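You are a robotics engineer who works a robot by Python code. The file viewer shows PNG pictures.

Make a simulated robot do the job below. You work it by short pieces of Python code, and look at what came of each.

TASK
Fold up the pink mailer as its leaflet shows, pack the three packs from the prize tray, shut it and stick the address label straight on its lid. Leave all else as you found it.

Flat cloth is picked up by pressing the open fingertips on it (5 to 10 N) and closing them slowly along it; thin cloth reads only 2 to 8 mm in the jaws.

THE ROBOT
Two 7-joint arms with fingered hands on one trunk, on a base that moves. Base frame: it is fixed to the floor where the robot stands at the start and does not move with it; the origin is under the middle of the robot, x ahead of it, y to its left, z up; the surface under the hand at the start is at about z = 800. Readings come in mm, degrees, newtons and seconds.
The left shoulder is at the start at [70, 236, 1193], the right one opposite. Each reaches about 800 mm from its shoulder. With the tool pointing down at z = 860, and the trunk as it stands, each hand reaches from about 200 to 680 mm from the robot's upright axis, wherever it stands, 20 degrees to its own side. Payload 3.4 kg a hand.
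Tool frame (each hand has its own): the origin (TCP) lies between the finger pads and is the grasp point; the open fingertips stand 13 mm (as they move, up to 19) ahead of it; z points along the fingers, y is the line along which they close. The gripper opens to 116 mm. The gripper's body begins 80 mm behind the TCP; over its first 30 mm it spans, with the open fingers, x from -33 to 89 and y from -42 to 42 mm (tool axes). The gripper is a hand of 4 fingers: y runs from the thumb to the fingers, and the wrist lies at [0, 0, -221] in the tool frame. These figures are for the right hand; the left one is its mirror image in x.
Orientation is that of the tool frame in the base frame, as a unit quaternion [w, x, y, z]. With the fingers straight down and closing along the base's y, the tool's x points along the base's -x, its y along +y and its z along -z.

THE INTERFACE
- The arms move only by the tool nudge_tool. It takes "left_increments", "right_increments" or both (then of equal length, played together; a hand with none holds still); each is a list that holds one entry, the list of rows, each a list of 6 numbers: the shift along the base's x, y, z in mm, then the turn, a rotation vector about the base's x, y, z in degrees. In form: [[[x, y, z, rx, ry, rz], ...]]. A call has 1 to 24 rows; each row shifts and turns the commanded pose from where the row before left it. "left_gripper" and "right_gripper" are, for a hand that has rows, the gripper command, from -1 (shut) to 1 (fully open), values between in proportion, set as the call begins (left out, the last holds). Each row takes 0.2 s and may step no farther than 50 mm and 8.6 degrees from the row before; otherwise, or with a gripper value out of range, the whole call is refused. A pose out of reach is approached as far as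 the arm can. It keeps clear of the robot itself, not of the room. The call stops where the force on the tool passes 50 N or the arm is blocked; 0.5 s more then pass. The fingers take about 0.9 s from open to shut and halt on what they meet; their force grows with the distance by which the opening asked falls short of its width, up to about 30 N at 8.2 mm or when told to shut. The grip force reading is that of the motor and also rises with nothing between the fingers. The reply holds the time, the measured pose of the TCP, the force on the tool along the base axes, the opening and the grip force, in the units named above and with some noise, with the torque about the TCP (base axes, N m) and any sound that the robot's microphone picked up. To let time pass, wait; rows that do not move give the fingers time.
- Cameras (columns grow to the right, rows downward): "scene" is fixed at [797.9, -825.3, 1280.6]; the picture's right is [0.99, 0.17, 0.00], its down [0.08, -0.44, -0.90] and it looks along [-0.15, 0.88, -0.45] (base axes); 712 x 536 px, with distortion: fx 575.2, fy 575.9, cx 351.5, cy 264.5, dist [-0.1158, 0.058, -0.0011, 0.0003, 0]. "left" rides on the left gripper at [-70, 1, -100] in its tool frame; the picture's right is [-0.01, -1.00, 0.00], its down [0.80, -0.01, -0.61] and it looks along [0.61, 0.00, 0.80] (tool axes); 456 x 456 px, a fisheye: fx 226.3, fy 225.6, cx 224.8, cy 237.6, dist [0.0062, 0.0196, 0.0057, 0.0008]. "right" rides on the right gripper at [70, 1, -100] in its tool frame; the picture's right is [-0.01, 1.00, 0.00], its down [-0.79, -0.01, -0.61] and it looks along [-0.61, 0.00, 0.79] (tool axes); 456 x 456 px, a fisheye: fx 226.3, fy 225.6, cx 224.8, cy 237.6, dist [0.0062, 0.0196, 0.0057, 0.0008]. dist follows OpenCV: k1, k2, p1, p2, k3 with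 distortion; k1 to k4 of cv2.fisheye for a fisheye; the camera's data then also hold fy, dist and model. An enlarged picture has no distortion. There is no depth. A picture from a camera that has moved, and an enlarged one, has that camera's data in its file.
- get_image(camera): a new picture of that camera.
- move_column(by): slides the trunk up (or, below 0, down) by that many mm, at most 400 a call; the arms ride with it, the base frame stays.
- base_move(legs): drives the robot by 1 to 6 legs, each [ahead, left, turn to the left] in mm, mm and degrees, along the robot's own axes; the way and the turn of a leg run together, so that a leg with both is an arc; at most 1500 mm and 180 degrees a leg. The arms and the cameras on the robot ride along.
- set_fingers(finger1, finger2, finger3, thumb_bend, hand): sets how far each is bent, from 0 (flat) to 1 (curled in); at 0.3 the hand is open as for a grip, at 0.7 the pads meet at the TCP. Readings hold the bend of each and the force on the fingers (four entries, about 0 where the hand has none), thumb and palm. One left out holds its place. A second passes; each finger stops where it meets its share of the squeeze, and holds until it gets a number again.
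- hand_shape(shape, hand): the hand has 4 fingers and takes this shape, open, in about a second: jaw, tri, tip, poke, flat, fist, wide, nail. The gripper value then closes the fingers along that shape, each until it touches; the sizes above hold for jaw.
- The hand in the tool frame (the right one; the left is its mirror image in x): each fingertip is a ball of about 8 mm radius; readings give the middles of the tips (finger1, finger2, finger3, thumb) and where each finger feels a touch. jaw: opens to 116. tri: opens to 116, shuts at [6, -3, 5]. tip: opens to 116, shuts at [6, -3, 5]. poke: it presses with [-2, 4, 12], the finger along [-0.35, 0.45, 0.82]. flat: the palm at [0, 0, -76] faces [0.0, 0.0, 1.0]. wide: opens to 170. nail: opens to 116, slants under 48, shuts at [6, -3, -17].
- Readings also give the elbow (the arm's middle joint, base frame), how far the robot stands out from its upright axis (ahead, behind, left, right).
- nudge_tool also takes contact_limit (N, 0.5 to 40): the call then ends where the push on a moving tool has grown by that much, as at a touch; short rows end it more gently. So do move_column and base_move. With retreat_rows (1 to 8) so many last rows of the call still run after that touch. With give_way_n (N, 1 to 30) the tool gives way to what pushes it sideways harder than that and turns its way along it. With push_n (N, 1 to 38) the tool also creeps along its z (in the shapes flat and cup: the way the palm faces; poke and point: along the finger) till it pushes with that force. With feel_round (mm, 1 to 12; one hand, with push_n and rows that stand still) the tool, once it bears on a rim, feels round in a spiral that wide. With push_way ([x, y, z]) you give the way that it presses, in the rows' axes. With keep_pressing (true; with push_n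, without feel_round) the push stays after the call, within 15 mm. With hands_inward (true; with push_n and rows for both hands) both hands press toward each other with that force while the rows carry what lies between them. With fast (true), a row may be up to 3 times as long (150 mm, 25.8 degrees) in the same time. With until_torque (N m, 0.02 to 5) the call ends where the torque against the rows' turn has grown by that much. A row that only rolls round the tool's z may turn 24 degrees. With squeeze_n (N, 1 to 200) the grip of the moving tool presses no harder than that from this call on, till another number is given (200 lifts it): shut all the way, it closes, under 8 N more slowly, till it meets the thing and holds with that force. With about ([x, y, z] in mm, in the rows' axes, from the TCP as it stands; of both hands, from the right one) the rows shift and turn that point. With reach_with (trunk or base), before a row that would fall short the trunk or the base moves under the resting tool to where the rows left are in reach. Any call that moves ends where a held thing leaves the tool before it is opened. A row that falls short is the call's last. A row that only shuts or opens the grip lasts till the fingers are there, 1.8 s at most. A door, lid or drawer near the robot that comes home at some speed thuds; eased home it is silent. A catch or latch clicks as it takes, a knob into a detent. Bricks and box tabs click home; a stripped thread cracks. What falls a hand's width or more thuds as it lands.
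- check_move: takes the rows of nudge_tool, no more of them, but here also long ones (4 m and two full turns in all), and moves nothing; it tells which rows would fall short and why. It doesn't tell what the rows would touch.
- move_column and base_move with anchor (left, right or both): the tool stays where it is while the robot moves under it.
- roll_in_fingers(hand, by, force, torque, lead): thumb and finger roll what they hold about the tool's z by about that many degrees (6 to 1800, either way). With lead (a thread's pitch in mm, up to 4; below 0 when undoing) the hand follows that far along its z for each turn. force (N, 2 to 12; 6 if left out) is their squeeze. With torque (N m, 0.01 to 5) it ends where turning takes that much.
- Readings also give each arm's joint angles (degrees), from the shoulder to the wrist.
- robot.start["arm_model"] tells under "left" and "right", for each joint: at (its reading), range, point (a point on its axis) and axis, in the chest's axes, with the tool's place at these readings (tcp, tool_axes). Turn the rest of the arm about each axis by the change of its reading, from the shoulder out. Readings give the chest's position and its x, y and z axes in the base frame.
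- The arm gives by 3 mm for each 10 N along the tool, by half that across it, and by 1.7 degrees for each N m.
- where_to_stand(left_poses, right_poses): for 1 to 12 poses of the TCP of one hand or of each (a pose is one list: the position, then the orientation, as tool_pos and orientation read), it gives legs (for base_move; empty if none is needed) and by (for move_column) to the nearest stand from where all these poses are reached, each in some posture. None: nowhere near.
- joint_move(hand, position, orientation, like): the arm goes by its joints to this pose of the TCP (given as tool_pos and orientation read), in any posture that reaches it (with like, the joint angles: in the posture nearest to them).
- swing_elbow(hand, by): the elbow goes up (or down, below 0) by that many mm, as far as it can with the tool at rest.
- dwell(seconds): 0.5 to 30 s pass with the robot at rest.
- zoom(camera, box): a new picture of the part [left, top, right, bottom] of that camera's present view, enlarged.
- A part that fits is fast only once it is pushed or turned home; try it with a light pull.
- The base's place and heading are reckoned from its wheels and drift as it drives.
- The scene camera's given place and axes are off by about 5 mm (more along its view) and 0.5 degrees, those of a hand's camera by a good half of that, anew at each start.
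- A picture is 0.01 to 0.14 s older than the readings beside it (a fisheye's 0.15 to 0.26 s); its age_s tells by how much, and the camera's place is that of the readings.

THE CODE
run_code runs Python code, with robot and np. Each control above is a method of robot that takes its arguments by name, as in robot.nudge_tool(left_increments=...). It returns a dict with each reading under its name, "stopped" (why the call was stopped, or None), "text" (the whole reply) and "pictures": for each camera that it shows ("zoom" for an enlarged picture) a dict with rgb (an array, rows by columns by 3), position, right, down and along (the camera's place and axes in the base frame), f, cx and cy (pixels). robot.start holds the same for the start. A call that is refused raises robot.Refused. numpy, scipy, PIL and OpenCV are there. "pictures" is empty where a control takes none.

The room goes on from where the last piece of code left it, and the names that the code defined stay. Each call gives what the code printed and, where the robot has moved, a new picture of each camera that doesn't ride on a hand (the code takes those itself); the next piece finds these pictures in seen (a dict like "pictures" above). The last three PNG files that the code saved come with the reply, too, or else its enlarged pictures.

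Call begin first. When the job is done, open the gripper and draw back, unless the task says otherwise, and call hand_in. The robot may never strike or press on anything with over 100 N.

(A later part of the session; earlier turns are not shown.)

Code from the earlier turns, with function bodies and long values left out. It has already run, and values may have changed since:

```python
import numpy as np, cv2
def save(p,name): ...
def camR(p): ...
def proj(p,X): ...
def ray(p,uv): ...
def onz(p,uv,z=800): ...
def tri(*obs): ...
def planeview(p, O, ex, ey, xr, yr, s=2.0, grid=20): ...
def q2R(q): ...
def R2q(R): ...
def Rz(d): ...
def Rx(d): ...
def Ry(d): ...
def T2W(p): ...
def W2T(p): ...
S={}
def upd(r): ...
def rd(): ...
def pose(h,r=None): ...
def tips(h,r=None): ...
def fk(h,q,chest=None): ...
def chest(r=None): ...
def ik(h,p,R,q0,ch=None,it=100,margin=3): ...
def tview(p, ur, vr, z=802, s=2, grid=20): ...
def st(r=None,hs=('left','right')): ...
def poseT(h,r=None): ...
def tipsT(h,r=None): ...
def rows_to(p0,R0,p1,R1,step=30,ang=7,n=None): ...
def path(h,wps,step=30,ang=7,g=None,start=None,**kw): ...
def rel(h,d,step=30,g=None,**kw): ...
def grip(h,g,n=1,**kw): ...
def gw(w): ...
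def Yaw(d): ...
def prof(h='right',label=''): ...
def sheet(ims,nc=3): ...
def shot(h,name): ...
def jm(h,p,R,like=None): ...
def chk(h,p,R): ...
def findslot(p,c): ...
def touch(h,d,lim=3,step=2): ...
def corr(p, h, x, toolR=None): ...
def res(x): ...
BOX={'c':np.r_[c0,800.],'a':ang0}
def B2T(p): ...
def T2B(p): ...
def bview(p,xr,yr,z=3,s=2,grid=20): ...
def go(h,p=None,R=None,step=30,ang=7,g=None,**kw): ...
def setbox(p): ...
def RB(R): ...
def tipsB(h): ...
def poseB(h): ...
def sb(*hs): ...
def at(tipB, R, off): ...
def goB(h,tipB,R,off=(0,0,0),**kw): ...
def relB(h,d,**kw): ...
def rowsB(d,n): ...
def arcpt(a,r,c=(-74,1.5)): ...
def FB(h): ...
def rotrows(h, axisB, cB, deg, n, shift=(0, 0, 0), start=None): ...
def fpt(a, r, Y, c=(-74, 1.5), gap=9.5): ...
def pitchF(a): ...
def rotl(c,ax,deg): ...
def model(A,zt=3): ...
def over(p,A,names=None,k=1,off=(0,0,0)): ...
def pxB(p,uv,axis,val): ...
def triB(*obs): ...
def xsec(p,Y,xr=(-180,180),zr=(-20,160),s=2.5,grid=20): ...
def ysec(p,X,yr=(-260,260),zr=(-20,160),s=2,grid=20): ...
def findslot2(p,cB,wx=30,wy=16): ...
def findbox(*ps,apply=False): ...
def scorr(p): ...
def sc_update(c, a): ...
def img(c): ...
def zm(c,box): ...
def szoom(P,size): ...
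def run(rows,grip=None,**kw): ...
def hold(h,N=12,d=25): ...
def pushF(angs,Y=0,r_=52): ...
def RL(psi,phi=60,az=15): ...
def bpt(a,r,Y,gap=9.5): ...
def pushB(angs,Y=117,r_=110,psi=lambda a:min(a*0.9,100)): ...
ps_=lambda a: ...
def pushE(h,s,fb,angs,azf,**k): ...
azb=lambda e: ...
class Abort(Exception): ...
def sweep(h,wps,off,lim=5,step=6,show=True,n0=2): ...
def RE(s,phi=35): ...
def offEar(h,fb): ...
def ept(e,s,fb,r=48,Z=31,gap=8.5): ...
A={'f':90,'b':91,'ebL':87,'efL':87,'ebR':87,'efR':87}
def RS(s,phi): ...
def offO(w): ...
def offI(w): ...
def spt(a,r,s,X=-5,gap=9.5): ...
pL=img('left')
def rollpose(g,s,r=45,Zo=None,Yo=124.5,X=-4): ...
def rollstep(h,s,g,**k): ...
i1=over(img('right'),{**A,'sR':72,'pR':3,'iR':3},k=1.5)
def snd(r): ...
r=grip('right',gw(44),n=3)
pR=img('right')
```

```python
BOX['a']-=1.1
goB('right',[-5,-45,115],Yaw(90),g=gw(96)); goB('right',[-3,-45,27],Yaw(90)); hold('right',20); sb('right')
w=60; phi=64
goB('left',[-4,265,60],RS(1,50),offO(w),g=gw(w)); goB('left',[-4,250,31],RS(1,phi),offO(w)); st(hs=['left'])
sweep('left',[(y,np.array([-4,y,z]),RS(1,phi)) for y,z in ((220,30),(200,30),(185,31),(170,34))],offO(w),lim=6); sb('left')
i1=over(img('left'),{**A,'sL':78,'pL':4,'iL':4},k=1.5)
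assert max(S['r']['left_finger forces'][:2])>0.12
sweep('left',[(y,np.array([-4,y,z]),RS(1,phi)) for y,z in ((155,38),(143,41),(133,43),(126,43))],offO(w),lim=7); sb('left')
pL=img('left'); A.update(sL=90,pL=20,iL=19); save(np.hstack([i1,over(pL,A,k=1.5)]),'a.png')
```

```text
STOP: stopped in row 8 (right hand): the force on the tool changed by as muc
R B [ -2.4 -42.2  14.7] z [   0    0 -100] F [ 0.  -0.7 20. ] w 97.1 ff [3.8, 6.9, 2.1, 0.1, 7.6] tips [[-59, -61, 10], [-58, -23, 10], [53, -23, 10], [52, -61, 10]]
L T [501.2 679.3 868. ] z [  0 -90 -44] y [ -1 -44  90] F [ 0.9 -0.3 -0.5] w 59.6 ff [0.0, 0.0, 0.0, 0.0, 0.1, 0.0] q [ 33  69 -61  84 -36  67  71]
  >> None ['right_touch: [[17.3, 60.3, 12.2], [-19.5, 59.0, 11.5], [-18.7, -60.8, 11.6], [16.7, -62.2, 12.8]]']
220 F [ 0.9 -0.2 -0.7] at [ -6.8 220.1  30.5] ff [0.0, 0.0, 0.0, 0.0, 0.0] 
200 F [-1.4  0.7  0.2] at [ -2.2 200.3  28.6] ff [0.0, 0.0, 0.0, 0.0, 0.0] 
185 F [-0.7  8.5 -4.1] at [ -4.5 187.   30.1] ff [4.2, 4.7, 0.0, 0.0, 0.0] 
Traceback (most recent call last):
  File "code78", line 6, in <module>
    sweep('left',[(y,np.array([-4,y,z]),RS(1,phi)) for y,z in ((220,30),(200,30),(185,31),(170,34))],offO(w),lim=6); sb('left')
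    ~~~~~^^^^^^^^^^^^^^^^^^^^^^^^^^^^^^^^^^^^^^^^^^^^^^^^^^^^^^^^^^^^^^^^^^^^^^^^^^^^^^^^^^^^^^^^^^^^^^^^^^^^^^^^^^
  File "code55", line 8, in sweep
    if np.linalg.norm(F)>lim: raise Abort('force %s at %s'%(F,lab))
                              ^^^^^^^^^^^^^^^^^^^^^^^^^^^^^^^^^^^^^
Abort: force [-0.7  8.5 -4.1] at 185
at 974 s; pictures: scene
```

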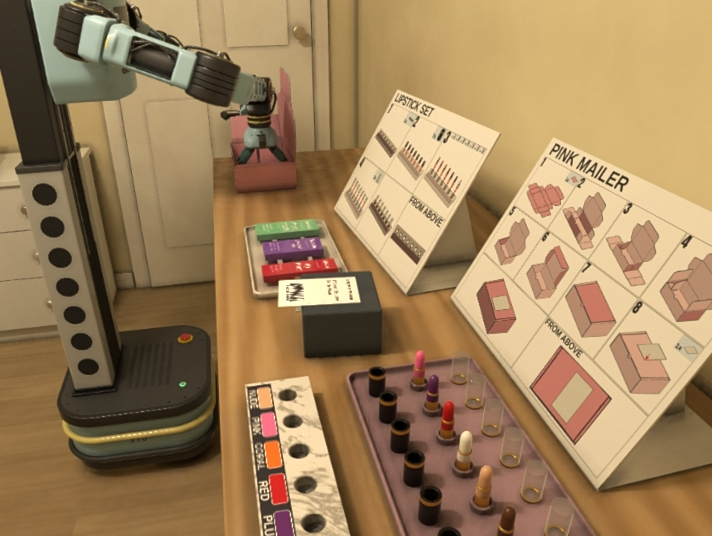

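```python
pL=img('left'); save(over(pL,{**A,'sL':66,'pL':4,'iL':4},names=['sL','iL','dL','b'],k=2),'a.png'); save(szoom(B2T([60,150,110]),60),'b.png'); save(zm('left',[170,200,370,380]),'c.png')
goB('left',[-4,215,31],RS(1,phi),offO(w),step=8); rd(); sb('left')
```

```text
L B [ -4.4 199.7  69.5] z [  0 -90 -44] F [-0.4 -0.1 -0.2] w 60.0 ff [0.0, 0.1, 0.0, 0.1, 0.0] tips [[-23, 177, 103], [14, 178, 101], [15, 212, 33], [-23, 212, 33]]
at 976 s; pictures: scene, a.png, b.png, c.png
```

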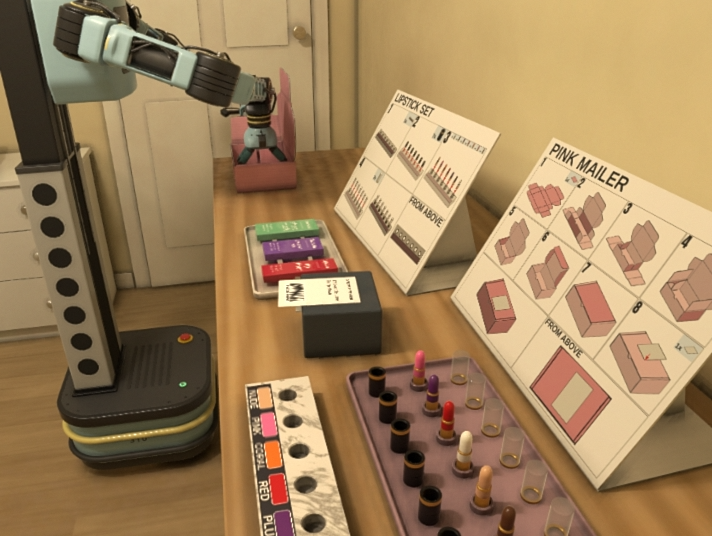

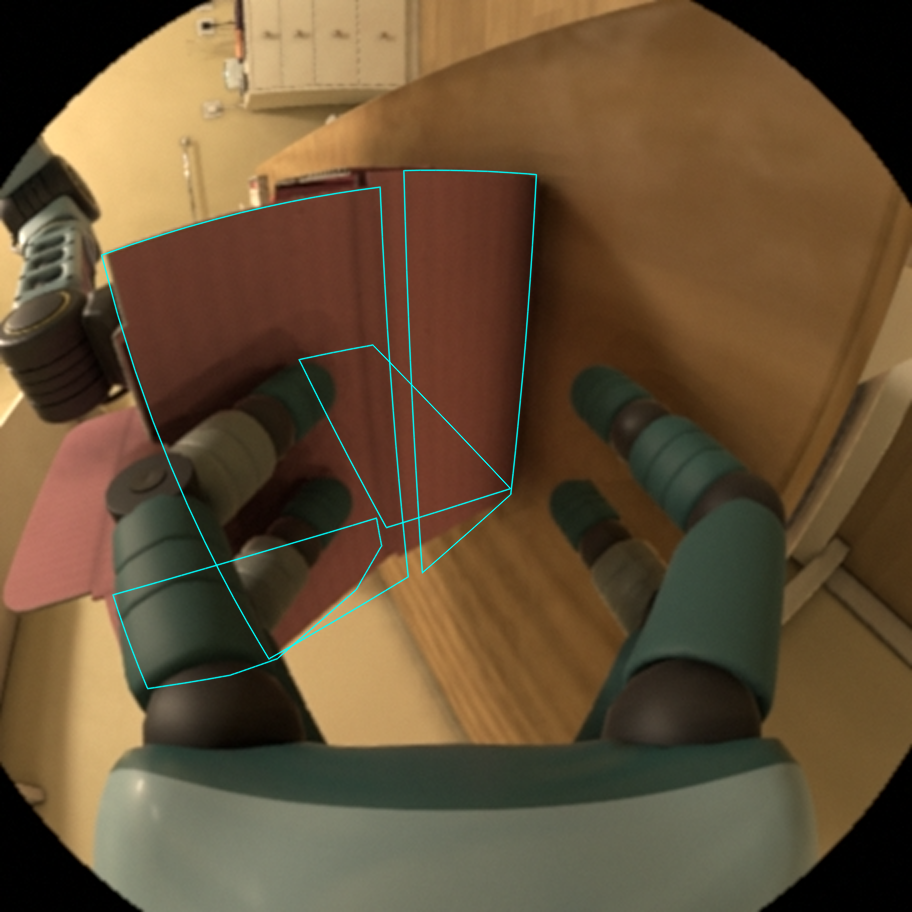

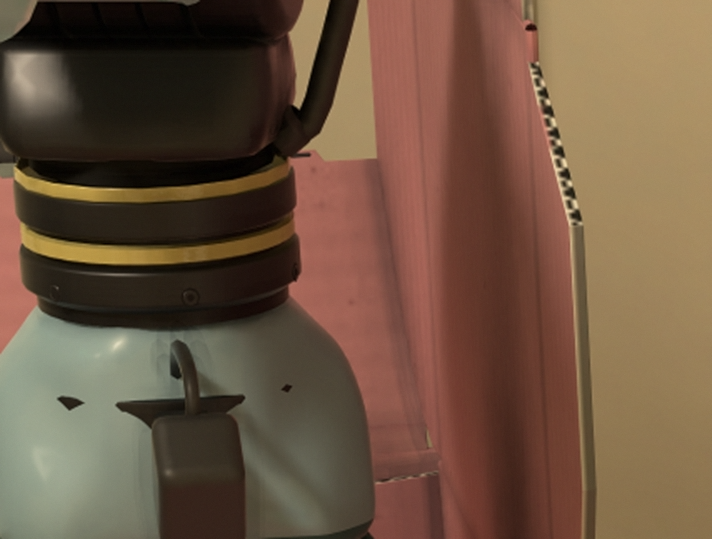

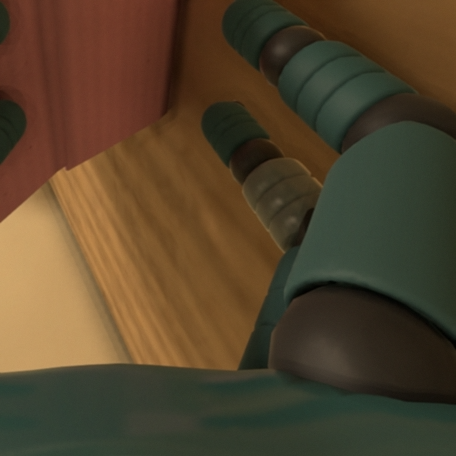

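```python
relB('right',[0,0,100]); goB('right',[-5,-38,115],Yaw(0),g=gw(70)); goB('right',[0,-38,40],Yaw(0)); goB('right',[36,-38,27],Yaw(0),step=5); hold('right',20); sb('right')
r=run({'right':rotrows('right',[0,1,0],[55,0,4],8,6)+[[0.]*6]*4},push_n=20,push_way=[0,0,-1],keep_pressing=True); sb('right'); print(r['right_torque'])
z1=szoom(B2T([30,0,130]),190); save(over(z1,{**A,'sL':62,'pL':4,'iL':4,'b':88,'l':-8}),'a.png')
save(over(img('left'),{**A,'sL':62,'pL':4,'iL':4,'b':88,'l':-8},names=['sL','iL','dL','b','l','t'],k=2),'b.png')
```

```text
STOP: stopped in row 8 (right hand): the force on the tool changed by as muc
R B [ 36.7 -37.8  16.5] z [   0    0 -100] F [-1.8 -1.3 20.1] w 70.3 ff [5.6, 4.2, 4.0, 0.1, 6.2] tips [[18, 4, 12], [56, 5, 12], [56, -80, 12], [18, -81, 13]]
R B [ 39.2 -39.1  17.5] z [-12   0 -99] F [-4.2 -2.6 19.9] w 72.0 ff [0.0, 9.2, 10.6, 0.1, 0.0] tips [[20, 3, 16], [58, 4, 10], [58, -82, 11], [20, -82, 16]]
[0.06, -0.35, 0.02]
at 990 s; pictures: scene, a.png, b.png
```

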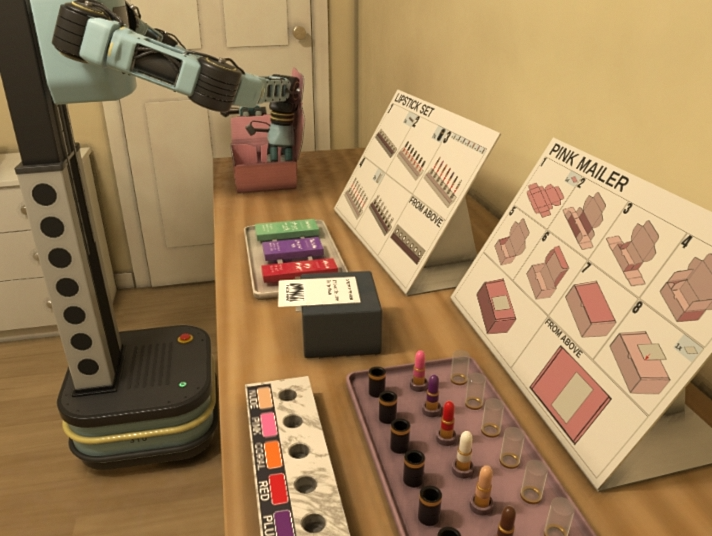

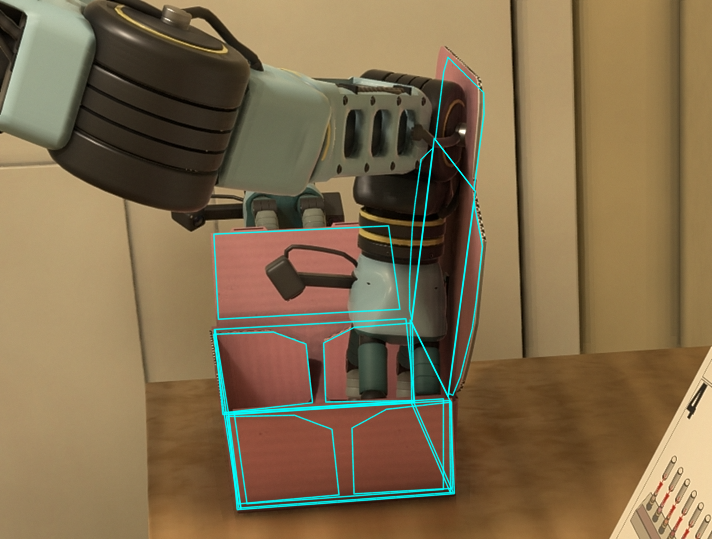

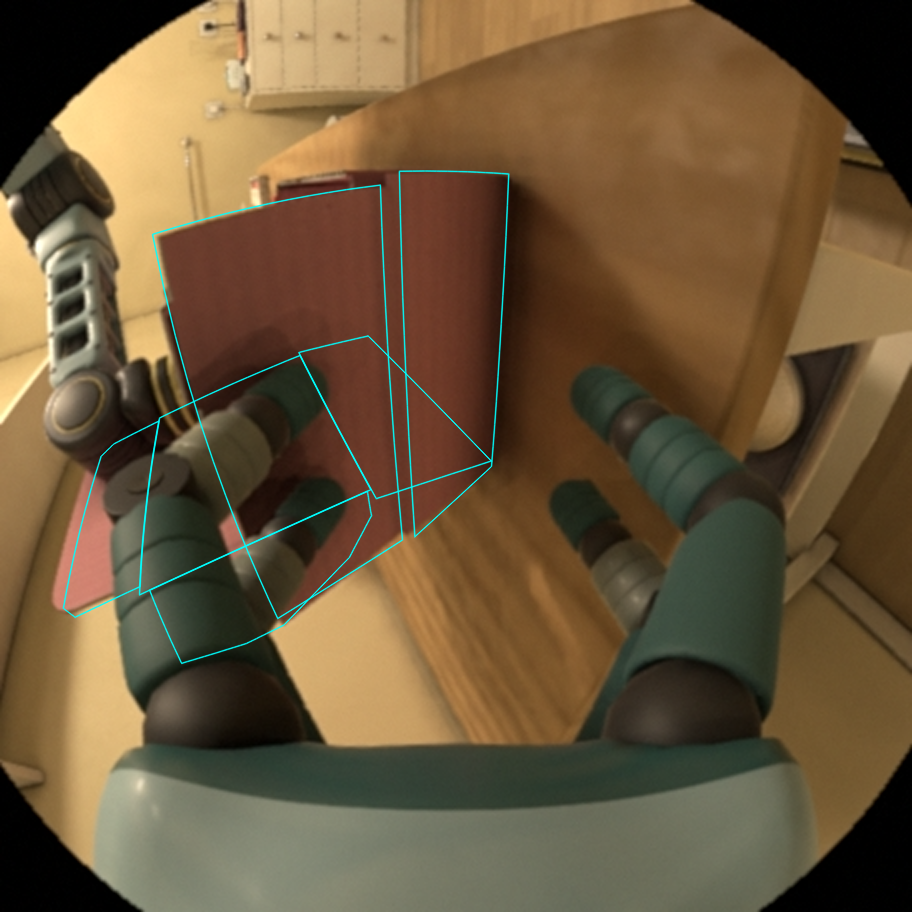

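```python
sweep('left',[(y,np.array([-4,y,z]),RS(1,phi)) for y,z in ((200,30),(193,30),(185,31),(177,32),(168,34),(155,38),(143,41),(133,43),(126,43))],offO(w),lim=5); sb()
pL=img('left'); A.update(sL=90,pL=20,iL=19,b=88,l=-8); save(over(pL,A,k=2),'a.png')
```

```text
200 F [0.2 0.3 0.3] at [ -4.5 199.7  32.7] ff [0.1, 0.0, 0.0, 0.0, 0.0] 
193 F [ 0.  -0.8  0. ] at [ -3.5 192.2  28.4] ff [0.1, 0.1, 0.0, 0.0, 0.0] 
185 F [-0.8 -0.6 -0.2] at [ -4.  186.2  30. ] ff [0.1, 0.3, 0.1, 0.0, 0.0] 
177 F [-0.7 -0.4 -0.1] at [ -3.8 178.7  33. ] ff [0.3, 0.2, 0.0, 0.0, 0.0] 
168 F [ 0.9  0.2 -0.7] at [ -5.1 167.7  32.8] ff [0.3, 0.2, 0.1, 0.0, 0.1] 
155 F [-0.2  1.   0.4] at [ -3.1 155.   38. ] ff [0.0, 0.9, 0.1, 0.0, 0.1] 
143 F [-0.3  0.8 -0.4] at [ -4.9 144.   40.5] ff [0.1, 1.5, 0.0, 0.1, 0.0] 
133 F [-0.6  3.8  0.3] at [ -2.8 131.8  44.6] ff [2.3, 0.0, 0.0, 0.0, 0.0] 
126 F [0.4 3.6 0.6] at [ -2.9 126.7  44.1] ff [1.8, 0.5, 0.0, 0.1, 0.0] 
L B [ -2.7 114.3  80.4] z [  0 -90 -44] F [0.4 3.6 0.6] w 60.3 ff [1.8, 0.5, 0.0, 0.1, 0.0] tips [[-23, 92, 112], [17, 94, 112], [16, 127, 44], [-22, 127, 44]]
R B [ 39.4 -39.1  17.3] z [-12   0 -99] F [-2.  -1.9 20.4] w 71.8 ff [0.0, 9.3, 11.2, 0.0, 0.0] tips [[20, 3, 15], [57, 3, 11], [58, -83, 10], [20, -82, 16]]
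at 1004 s; pictures: scene, a.png
```

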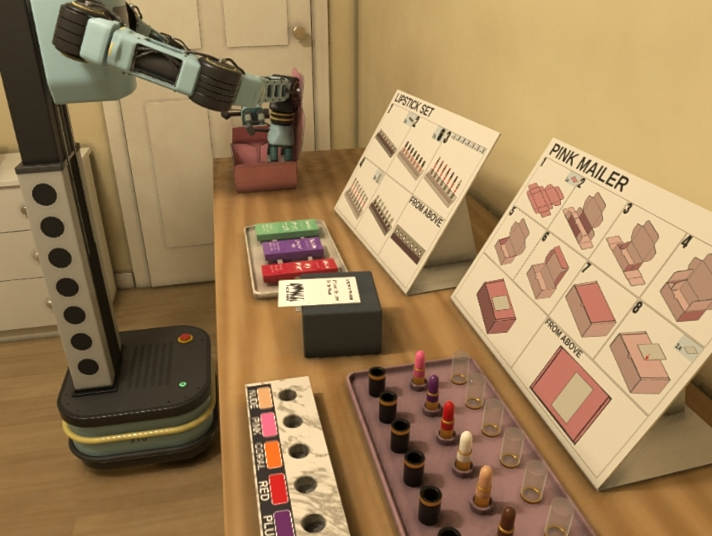

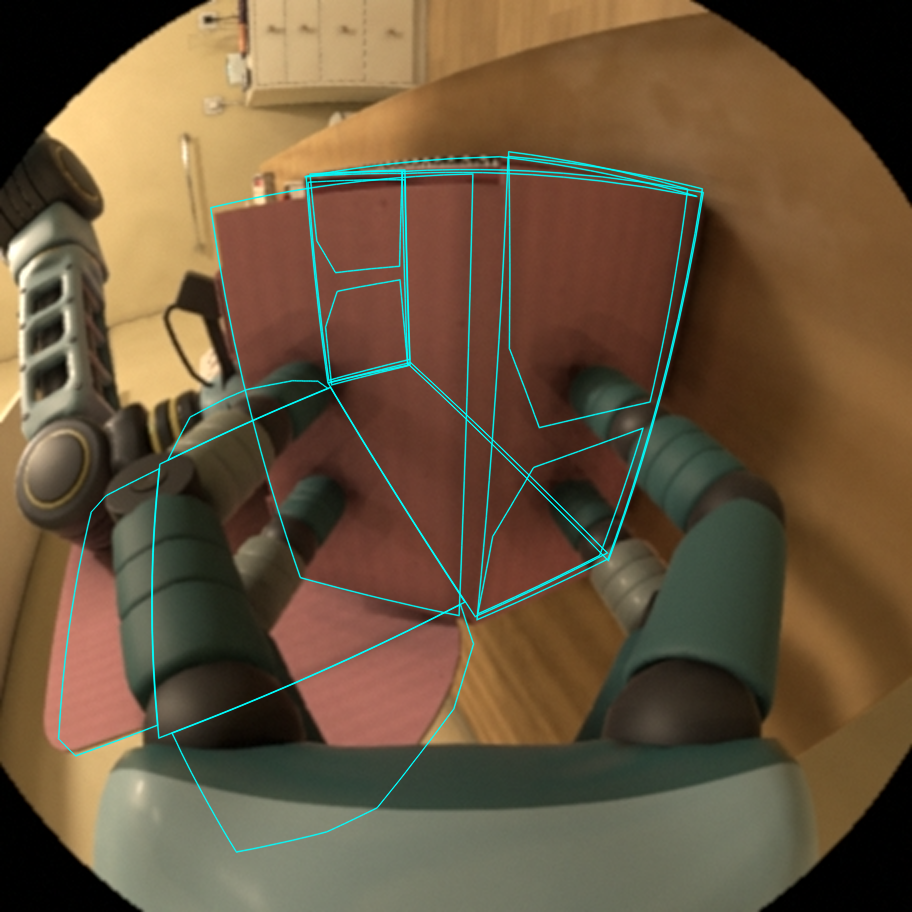

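```python
for g in (-40,-30,-20,-10,0,10,20,30,40,50,60): rollstep('left',1,g,r=43,Yo=124)
pL=img('left'); A.update(sL=90,pL=80,iL=70); save(over(pL,A,names=['f','b','sL','iL','base'],k=2),'a.png'); sb('right')
```

```text
-40 phi 61 w 64/64 F [-0.4  2.4  0.5] I [ 86.6 110.8] [ 84.9 109.4] O [126.7  39.3] ff [0.8, 0.7, 0.0, 0.1, 0.0] 
-30 phi 55 w 63/63 F [-0.7  5.1  2.4] I [ 76.8 102.2] [ 78.8 103.9] O [123.5  37.3] ff [0.7, 1.6, 2.9, 0.0, 1.1] 
-20 phi 50 w 62/62 F [0.6 4.  0.9] I [72.  98.3] [73.7 97.4] O [122.6  39.3] ff [1.6, 0.6, 1.4, 0.1, 1.4] 
-10 phi 44 w 59/60 F [0.3 1.7 2.2] I [69.4 89.3] [69.7 90.2] O [124.4  37.2] ff [1.4, 0.7, 0.5, 0.0, 0.5] 
0 phi 38 w 57/58 F [0.2 0.8 1.6] I [66.1 83.8] [67.1 82.4] O [124.1  36.3] ff [0.4, 0.6, 0.1, 0.0, 0.0] 
10 phi 33 w 53/55 F [0.5 1.7 1.5] I [64.2 74.3] [65.7 74.4] O [124.3  36.2] ff [0.7, 0.6, 0.1, 0.1, 0.2] 
20 phi 27 w 49/51 F [-0.6  0.3  2. ] I [65.1 66.4] [65.8 66.3] O [125.2  37.2] ff [0.9, 0.5, 0.0, 0.0, 0.0] 
30 phi 21 w 45/44 F [-0.4  1.7  1.7] I [68.4 60.4] [67.2 58.3] O [123.5  37.6] ff [0.9, 0.7, 1.1, 0.0, 0.2] 
(let go in row 2, going on)
40 phi 16 w 40/41 F [0.2 0.7 2.1] I [71.6 52.7] [69.9 50.7] O [124.   35.6] ff [0.9, 0.8, 0.9, 0.1, 0.5] 
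50 phi 11 w 35/36 F [-0.1  2.1  2.3] I [74.8 45.6] [73.9 43.7] O [123.9  36.9] ff [0.8, 1.2, 1.6, 0.0, 0.8] 
60 phi 6 w 29/30 F [-0.7  0.5  1.6] I [80.9 38.8] [78.9 37.6] O [123.7  34.2] ff [1.0, 0.8, 1.4, 0.0, 0.2] 
R B [ 39.6 -38.9  17.4] z [-12   0 -99] F [-0.4 -0.5 20.1] w 71.3 ff [0.0, 8.3, 11.5, 0.0, 0.0] tips [[20, 3, 16], [58, 5, 10], [57, -82, 10], [20, -82, 16]]
at 1031 s; pictures: scene, a.png
```

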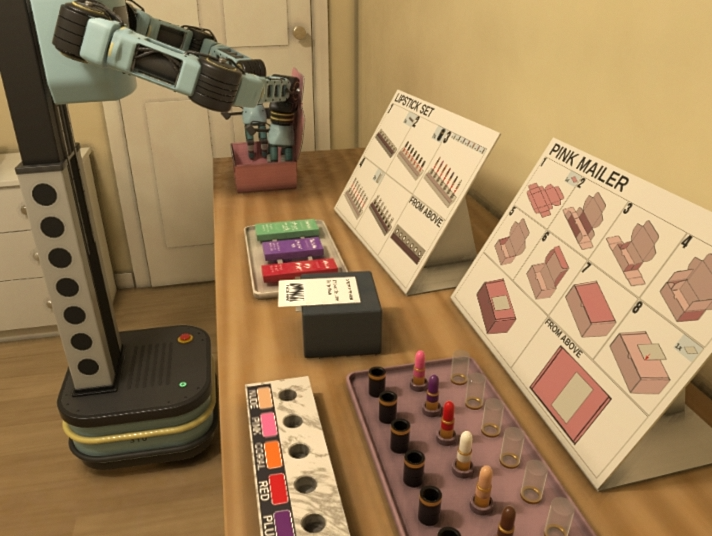

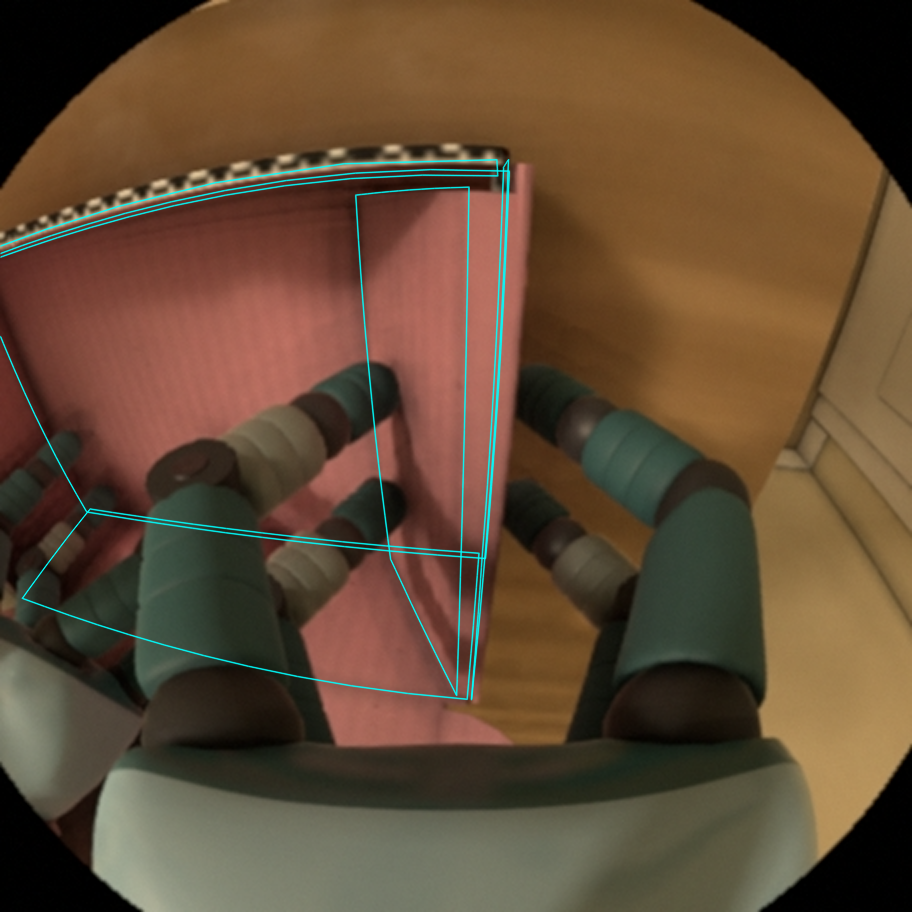

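```python
r=run({'right':rotrows('right',[0,1,0],[57,0,4],-9,6)+[[0.]*6]*4},push_n=20,push_way=[0,0,-1],keep_pressing=True); sb('right')
rollstep('left',1,66,r=45,Yo=124,Zo=28)
goB('left',[-4,124.5,21],RS(1,0),offO(28),step=4); sb('left')
for w in (21,16,10):
    goB('left',[-4,124.5,21],RS(1,0),offO(max(w+3,12)),step=4); s0=snd(S['r'])
    r=grip('left',gw(w),n=4); print(w,r['left_gripper_width'],r['left_grasp_force'],s0,snd(r)); sb('left')
    if snd(r) or s0: break
save(zm('left',[150,60,310,260]),'b.png'); save(zm('right',[280,100,456,330]),'c.png')
```

```text
R B [ 36.8 -37.9  13.6] z [   1    0 -100] F [ 1.7 -0.3 17.3] w 65.5 ff [8.3, 0.1, 4.7, 0.0, 4.5] tips [[18, 3, 10], [56, 2, 9], [56, -77, 9], [17, -80, 9]]
(let go in row 2, going on)
66 phi 6 w 27/26 F [-0.2  0.1  0.7] I [86.1 33.6] [81.6 32.5] O [124.5  29.1] ff [1.0, 0.8, 1.5, 0.0, 0.7] 
L B [ -3.7 101.7  28.9] z [   0    0 -100] F [0.3 1.7 4.3] w 27.1 ff [0.9, 1.0, 1.9, 0.1, 1.9] tips [[-22, 83, 25], [15, 83, 25], [16, 122, 26], [-22, 123, 24]]
21 19.0 1.6 [] ['heard: click, click']
L B [ -5.8 104.6  22.6] z [   0    0 -100] F [-0.1  3.3  1.2] w 19.0 ff [0.1, 0.0, 2.5, 0.0, 1.1] tips [[-25, 90, 19], [14, 91, 20], [13, 121, 19], [-26, 120, 19]]
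  >> ['heard: click, click']
at 1040 s; pictures: scene, b.png, c.png
```

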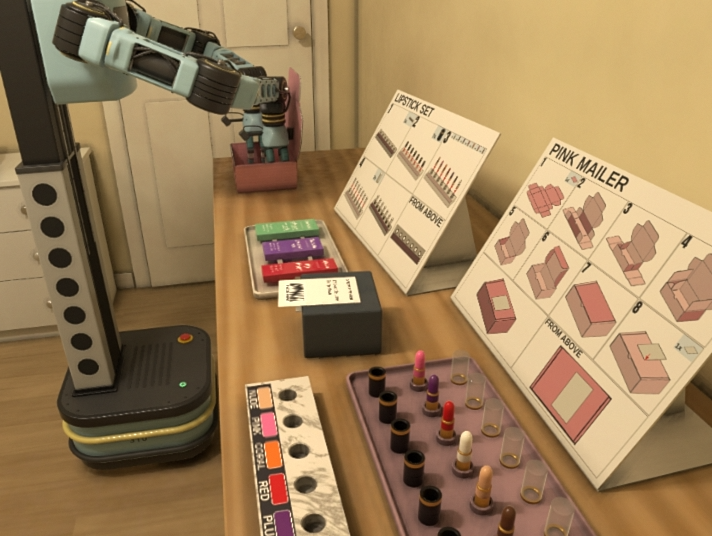

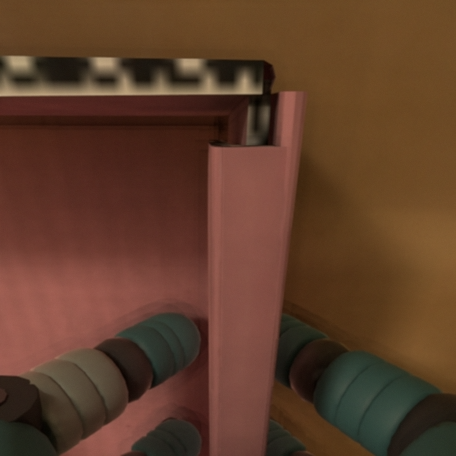

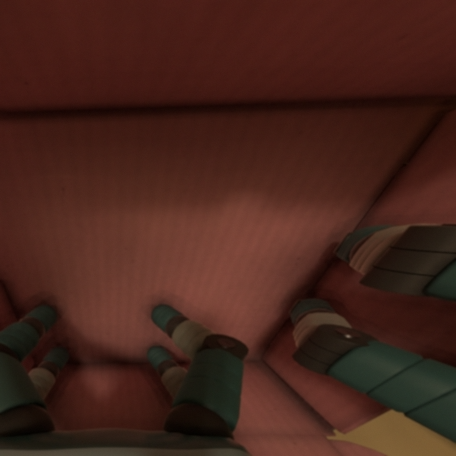

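```python
r=grip('left',gw(44),n=3); print(snd(r)); goB('left',[-8,112,115],RS(1,0))
goB('left',[-30,260,140],Rx(-30)@Yaw(150),g=gw(40)); goB('left',[0,270,140],Rx(-50)@Yaw(90)); st(hs=['left'])
relB('right',[-3,0,10]); goB('right',[29,-38,26],Yaw(0),step=4,g=gw(76)); hold('right',20,d=15)
r=run({'right':rotrows('right',[0,1,0],[48,0,4],11,7)+[[0.]*6]*4},push_n=20,push_way=[0,0,-1],keep_pressing=True); sb('right')
A.update(sL=90,pL=90,iL=90,b=89,l=-10)
z1=szoom(B2T([30,0,130]),190); save(over(z1,A),'a.png'); pL=img('left'); save(over(pL,A,k=2),'b.png'); save(xsec(z1,-104,(-100,160),(-20,290),s=2),'c.png')
```

```text
['heard: click, click']
L T [502.  708.3 942.1] z [ -1 -77 -64] y [-100    1    0] F [0.3 0.6 0.1] w 41.5 ff [0.0, 0.0, 0.1, 0.1, 0.1, 0.0] q [ 54  81 -71  97 -45  68  -2]
  >> None ['right_touch: [[22.1, 44.2, 12.6], -, [-13.9, -46.5, 13.3], [19.6, -48.2, 13.6]]']
STOP: stopped in row 8 (right hand): the force on the tool changed by as muc
R B [ 31.  -37.8  18.9] z [-17   1 -99] F [-1.3 -1.1 16.9] w 77.5 ff [0.0, 9.7, 7.7, 0.0, 0.0] tips [[11, 8, 17], [49, 8, 12], [49, -83, 11], [13, -84, 17]]
at 1057 s; pictures: scene, a.png, b.png, c.png
```

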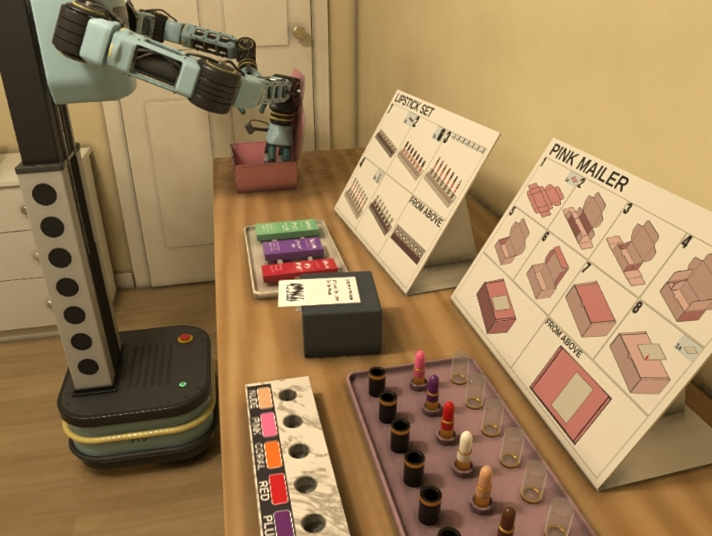

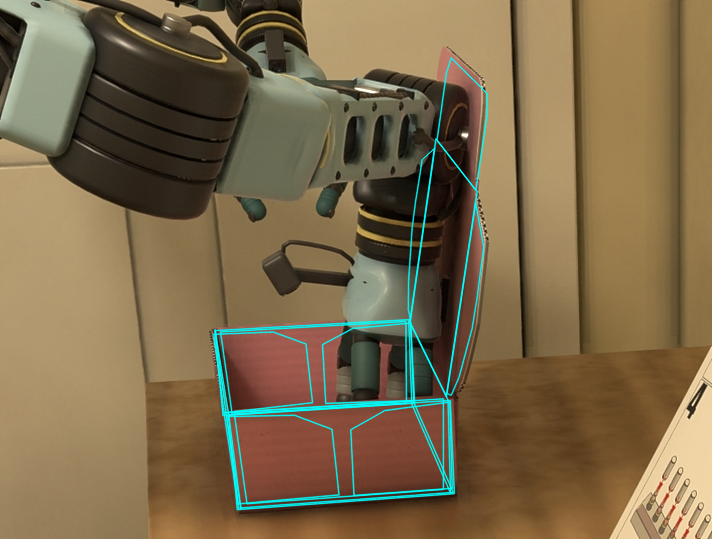

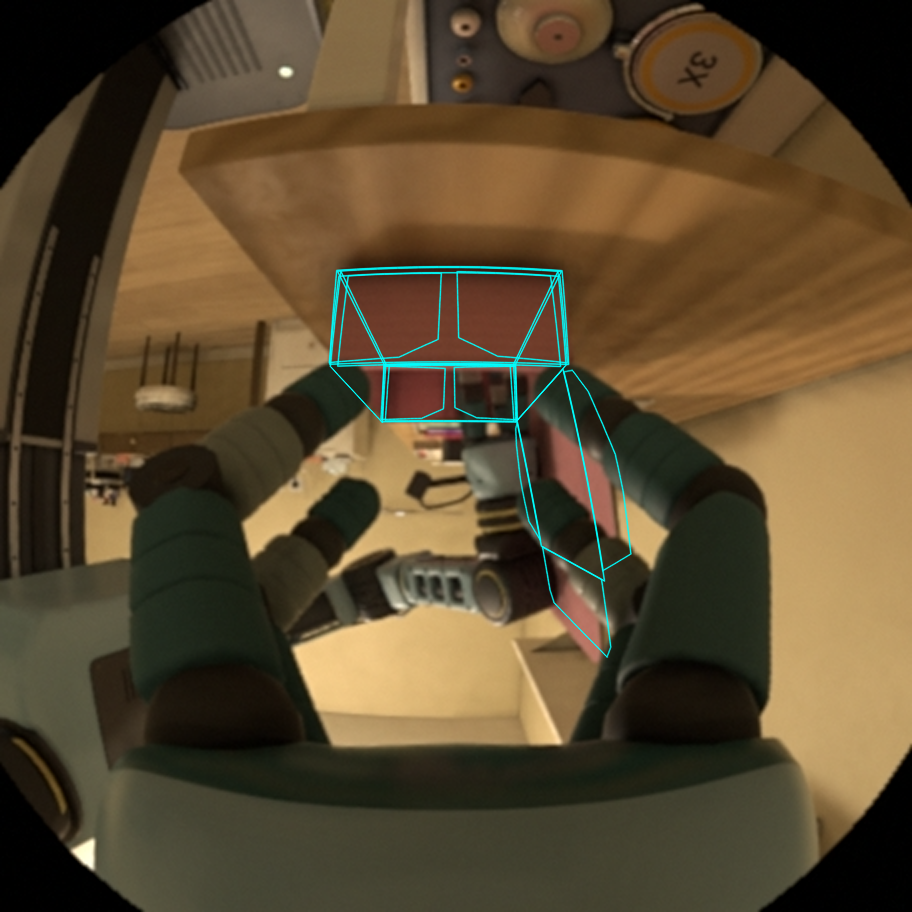

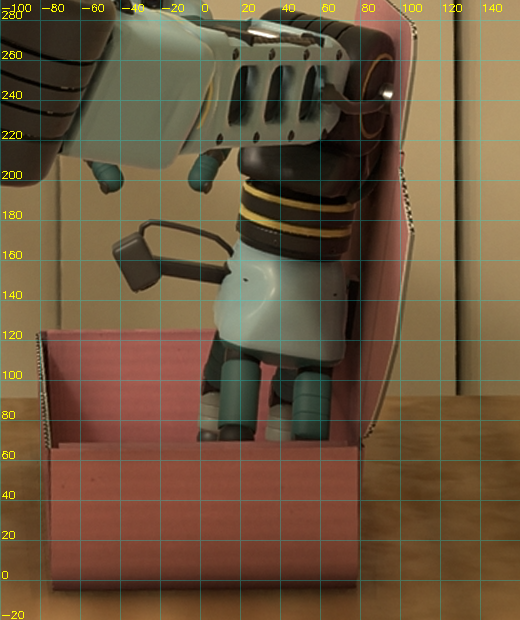

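```python
pR=img('right'); save(over(pR,A,names=['base','iL','iR','b'],k=2),'a.png')
zr=zm('right',[290,90,456,300]); save(zr,'b.png')
save(bview(zr,(-80,80),(40,130),z=3,s=5,grid=10),'c.png')
```

```text
at 1057 s; pictures: a.png, b.png, c.png
```

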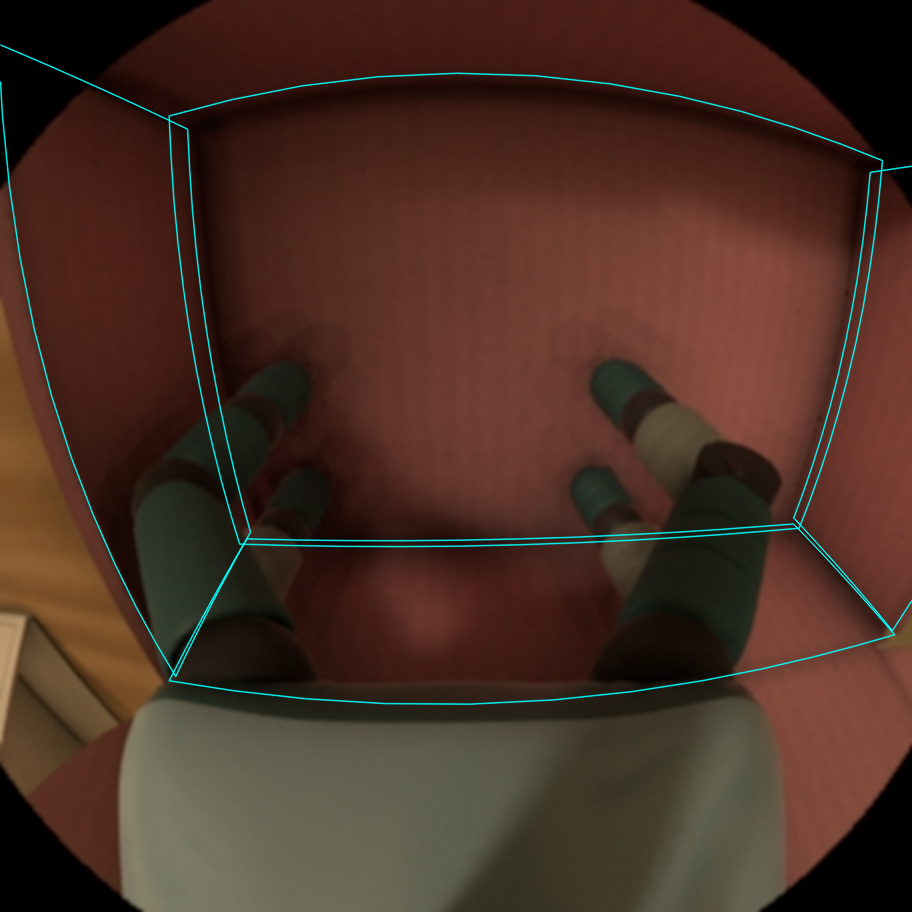

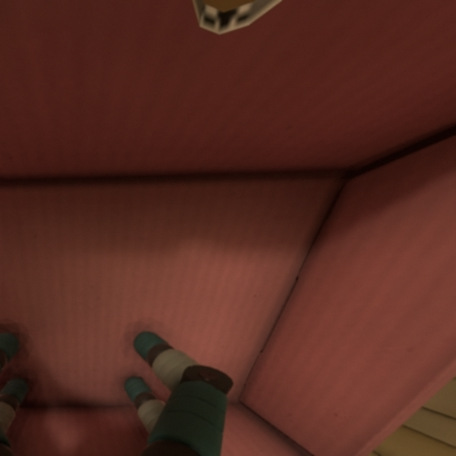

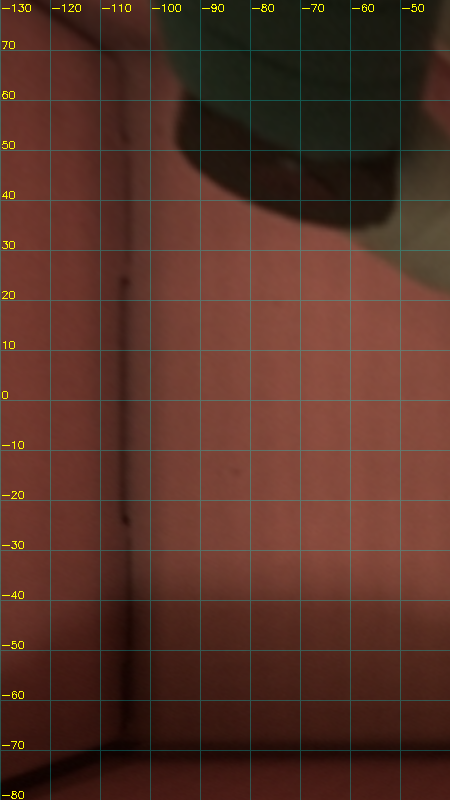

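```python
goB('left',[-30,260,140],Rx(-30)@Yaw(150)); goB('left',[-8,111,115],RS(1,0),g=gw(40)); goB('left',[-4,111,26],RS(1,0)); 
r=grip('left',gw(20),n=3); print(r['left_gripper_width'],snd(r))
r=grip('left',-1,n=5); print(r['left_gripper_width'],r['left_grasp_force'],snd(r)); sb('left')
z0=zm('left',[150,60,310,260])
r=grip('left',gw(44),n=5); print(snd(r)); r=rd(); print(snd(r))
z1=zm('left',[150,60,310,260]); save(np.hstack([z0['rgb'],z1['rgb']]),'b.png')
goB('left',[-8,111,115],RS(1,0)); print(snd(S['r']))
```

```text
18.8 []
3.6 30.1 []
L B [ -3.4 112.9  25.5] z [   0    0 -100] F [-1.1  0.4 -1.7] w 3.6 ff [27.2, 28.9, 26.7, 0.0, 29.5] tips [[-23, 100, 21], [15, 102, 21], [15, 119, 21], [-23, 120, 21]]
[]
[]
[]
at 1071 s; pictures: scene, b.png
```

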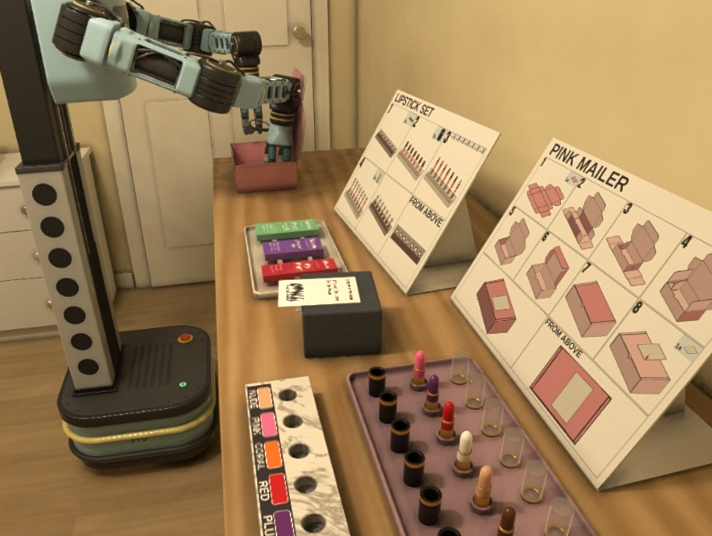

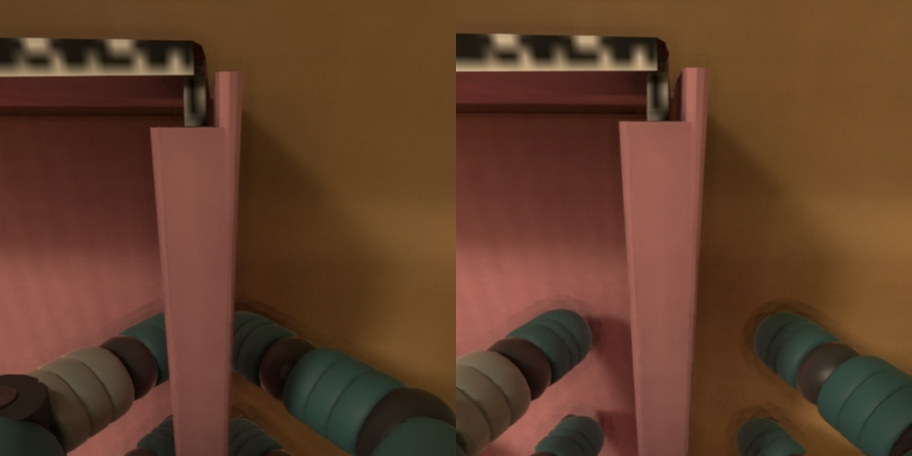

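```python
def lidpt(lam,t,m,Y):
    l=np.radians(lam); return np.array([75+t*np.cos(l)-m*np.sin(l),Y,68.5+t*np.sin(l)+m*np.cos(l)])
def dpt(e,s,lam,r=41,t=95,gap=8.5):
    c,sn=np.cos(np.radians(e)),np.sin(np.radians(e))
    return lidpt(lam,t,r*sn-gap*c,s*(104+r*c+gap*sn))
LAM=79
RD=lambda s,lam: Ry(90-lam)@Rx(-75*s)@Yaw(90)
o=offEar('left',1)
goB('left',[-30,260,140],Rx(-30)@Yaw(150),g=gw(40)); goB('left',[0,270,150],Rx(-50)@Yaw(90))
goB('left',lidpt(LAM,95,-16,200),RD(1,LAM),o); rd(); st(hs=['left']); save(over(img('left'),A,names=['l','dL','b'],k=2),'a.png')
```

```text
L T [581.3 650.3 946. ] z [ -5 -96 -26] y [-98   0  19] F [-0.7 -0.4 -1. ] w 39.7 ff [0.0, 0.0, 0.0, 0.1, 0.1, 0.0] q [ 53  55 -69  64 -27  81  -4]
  >> None ['right_touch: [-, [-23.3, 51.1, 13.5], [-23.3, -51.2, 13.0], -]']
at 1078 s; pictures: scene, a.png
```

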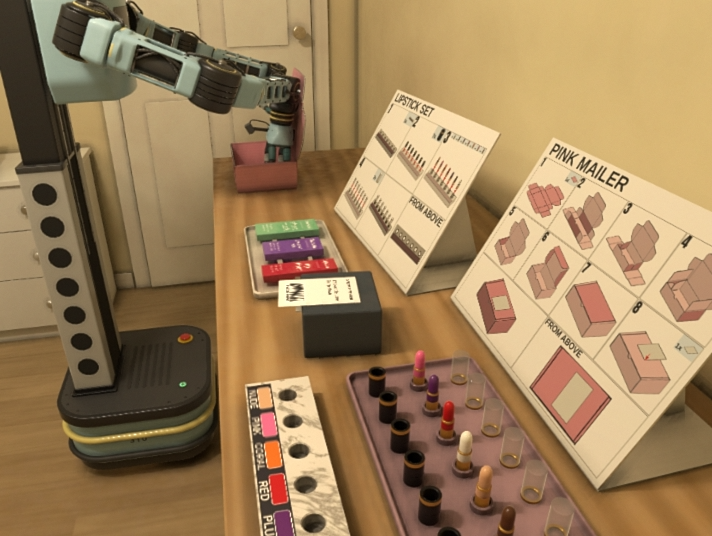

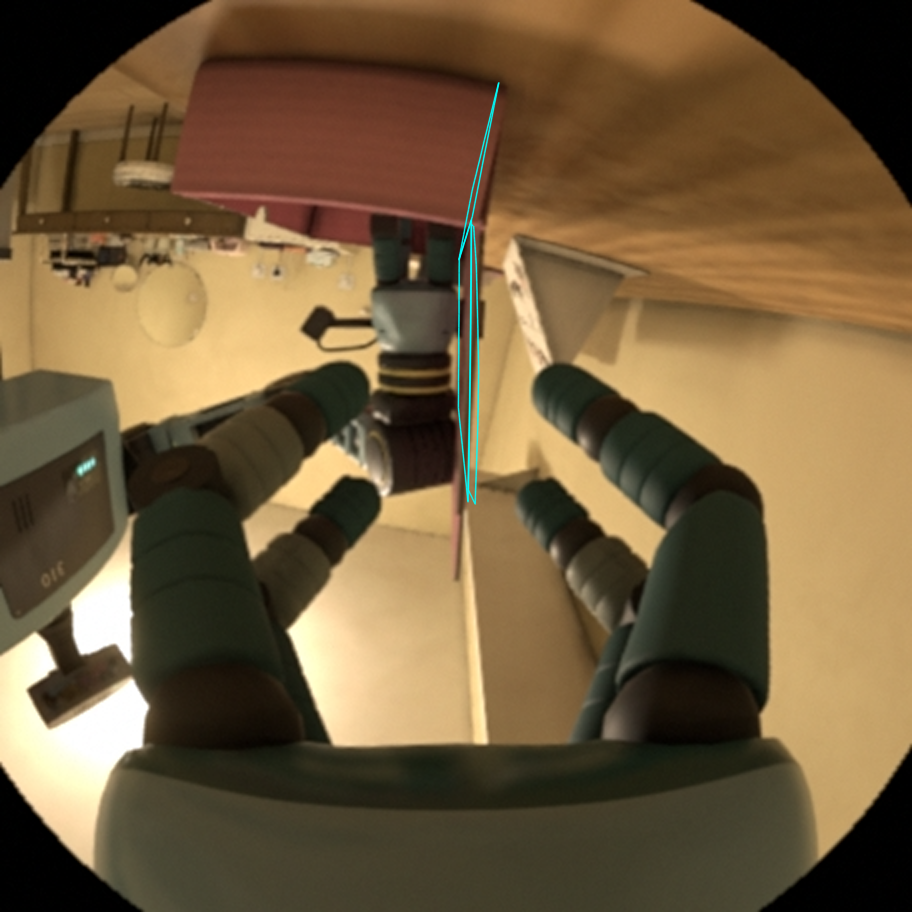

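```python
goB('left',lidpt(LAM,95,-14,146),RD(1,LAM),o,step=10)
sweep('left',[(e,dpt(e,1,LAM),RD(1,LAM)) for e in (10,22,35,50,65,80,95,108,119)],o,lim=6)
i1=over(img('left'),{**A,'dL':119},names=['l','dL','b'],k=1.5)
sweep('left',[(e,dpt(e,1,LAM),RD(1,LAM)) for e in (100,80)],o,lim=6)
relB('left',[0,60,0]); rd()
i2=over(img('left'),{**A,'dL':85},names=['l','dL','b'],k=1.5); save(np.hstack([i1,i2]),'a.png')
save(over(img('right'),{**A,'dL':85},names=['l','dL','b'],k=2),'b.png')
```

```text
10 F [ 0.9 -1.  -0.1] at [ 94.1 145.9 162.1] ff [0.0, 0.0, 0.5, 0.1, 0.4] 
22 F [ 2.5 -1.1 -0.1] at [ 85.7 145.2 163.6] ff [0.1, 0.0, 2.1, 0.0, 0.2] 
35 F [ 4.  -0.6 -0.3] at [ 76.8 143.  163.6] ff [0.0, 0.1, 2.8, 0.0, 0.0] 
50 F [ 2.2  1.1 -0.7] at [ 67.1 136.6 167.5] ff [0.0, 0.0, 2.5, 0.0, 0.1] 
65 F [ 2.   0.9 -0.6] at [ 60.6 129.8 168.6] ff [0.0, 0.1, 2.8, 0.0, 0.0] 
80 F [-0.7  2.9 -0.3] at [ 53.7 120.3 169.8] ff [0.1, 0.0, 2.2, 0.0, 0.1] 
95 F [-1.7  0.9 -0.9] at [ 51.7 108.1 167. ] ff [0.0, 0.0, 2.2, 0.1, 0.0] 
108 F [ 0.5  2.3 -0.1] at [ 52.7  99.  170.5] ff [0.0, 0.0, 1.6, 0.1, 0.0] 
119 F [-0.8  1.7  0. ] at [ 53.4  90.7 171.1] ff [0.0, 0.0, 1.8, 0.1, 0.1] 
100 F [0.8 0.7 0.3] at [ 53.4 104.1 167.9] ff [0.0, 0.1, 0.8, 0.0, 0.0] 
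80 F [0.  0.3 0. ] at [ 54.5 120.6 169.8] ff [0.1, 0.0, 0.0, 0.0, 0.1]
at 1101 s; pictures: scene, a.png, b.png
```

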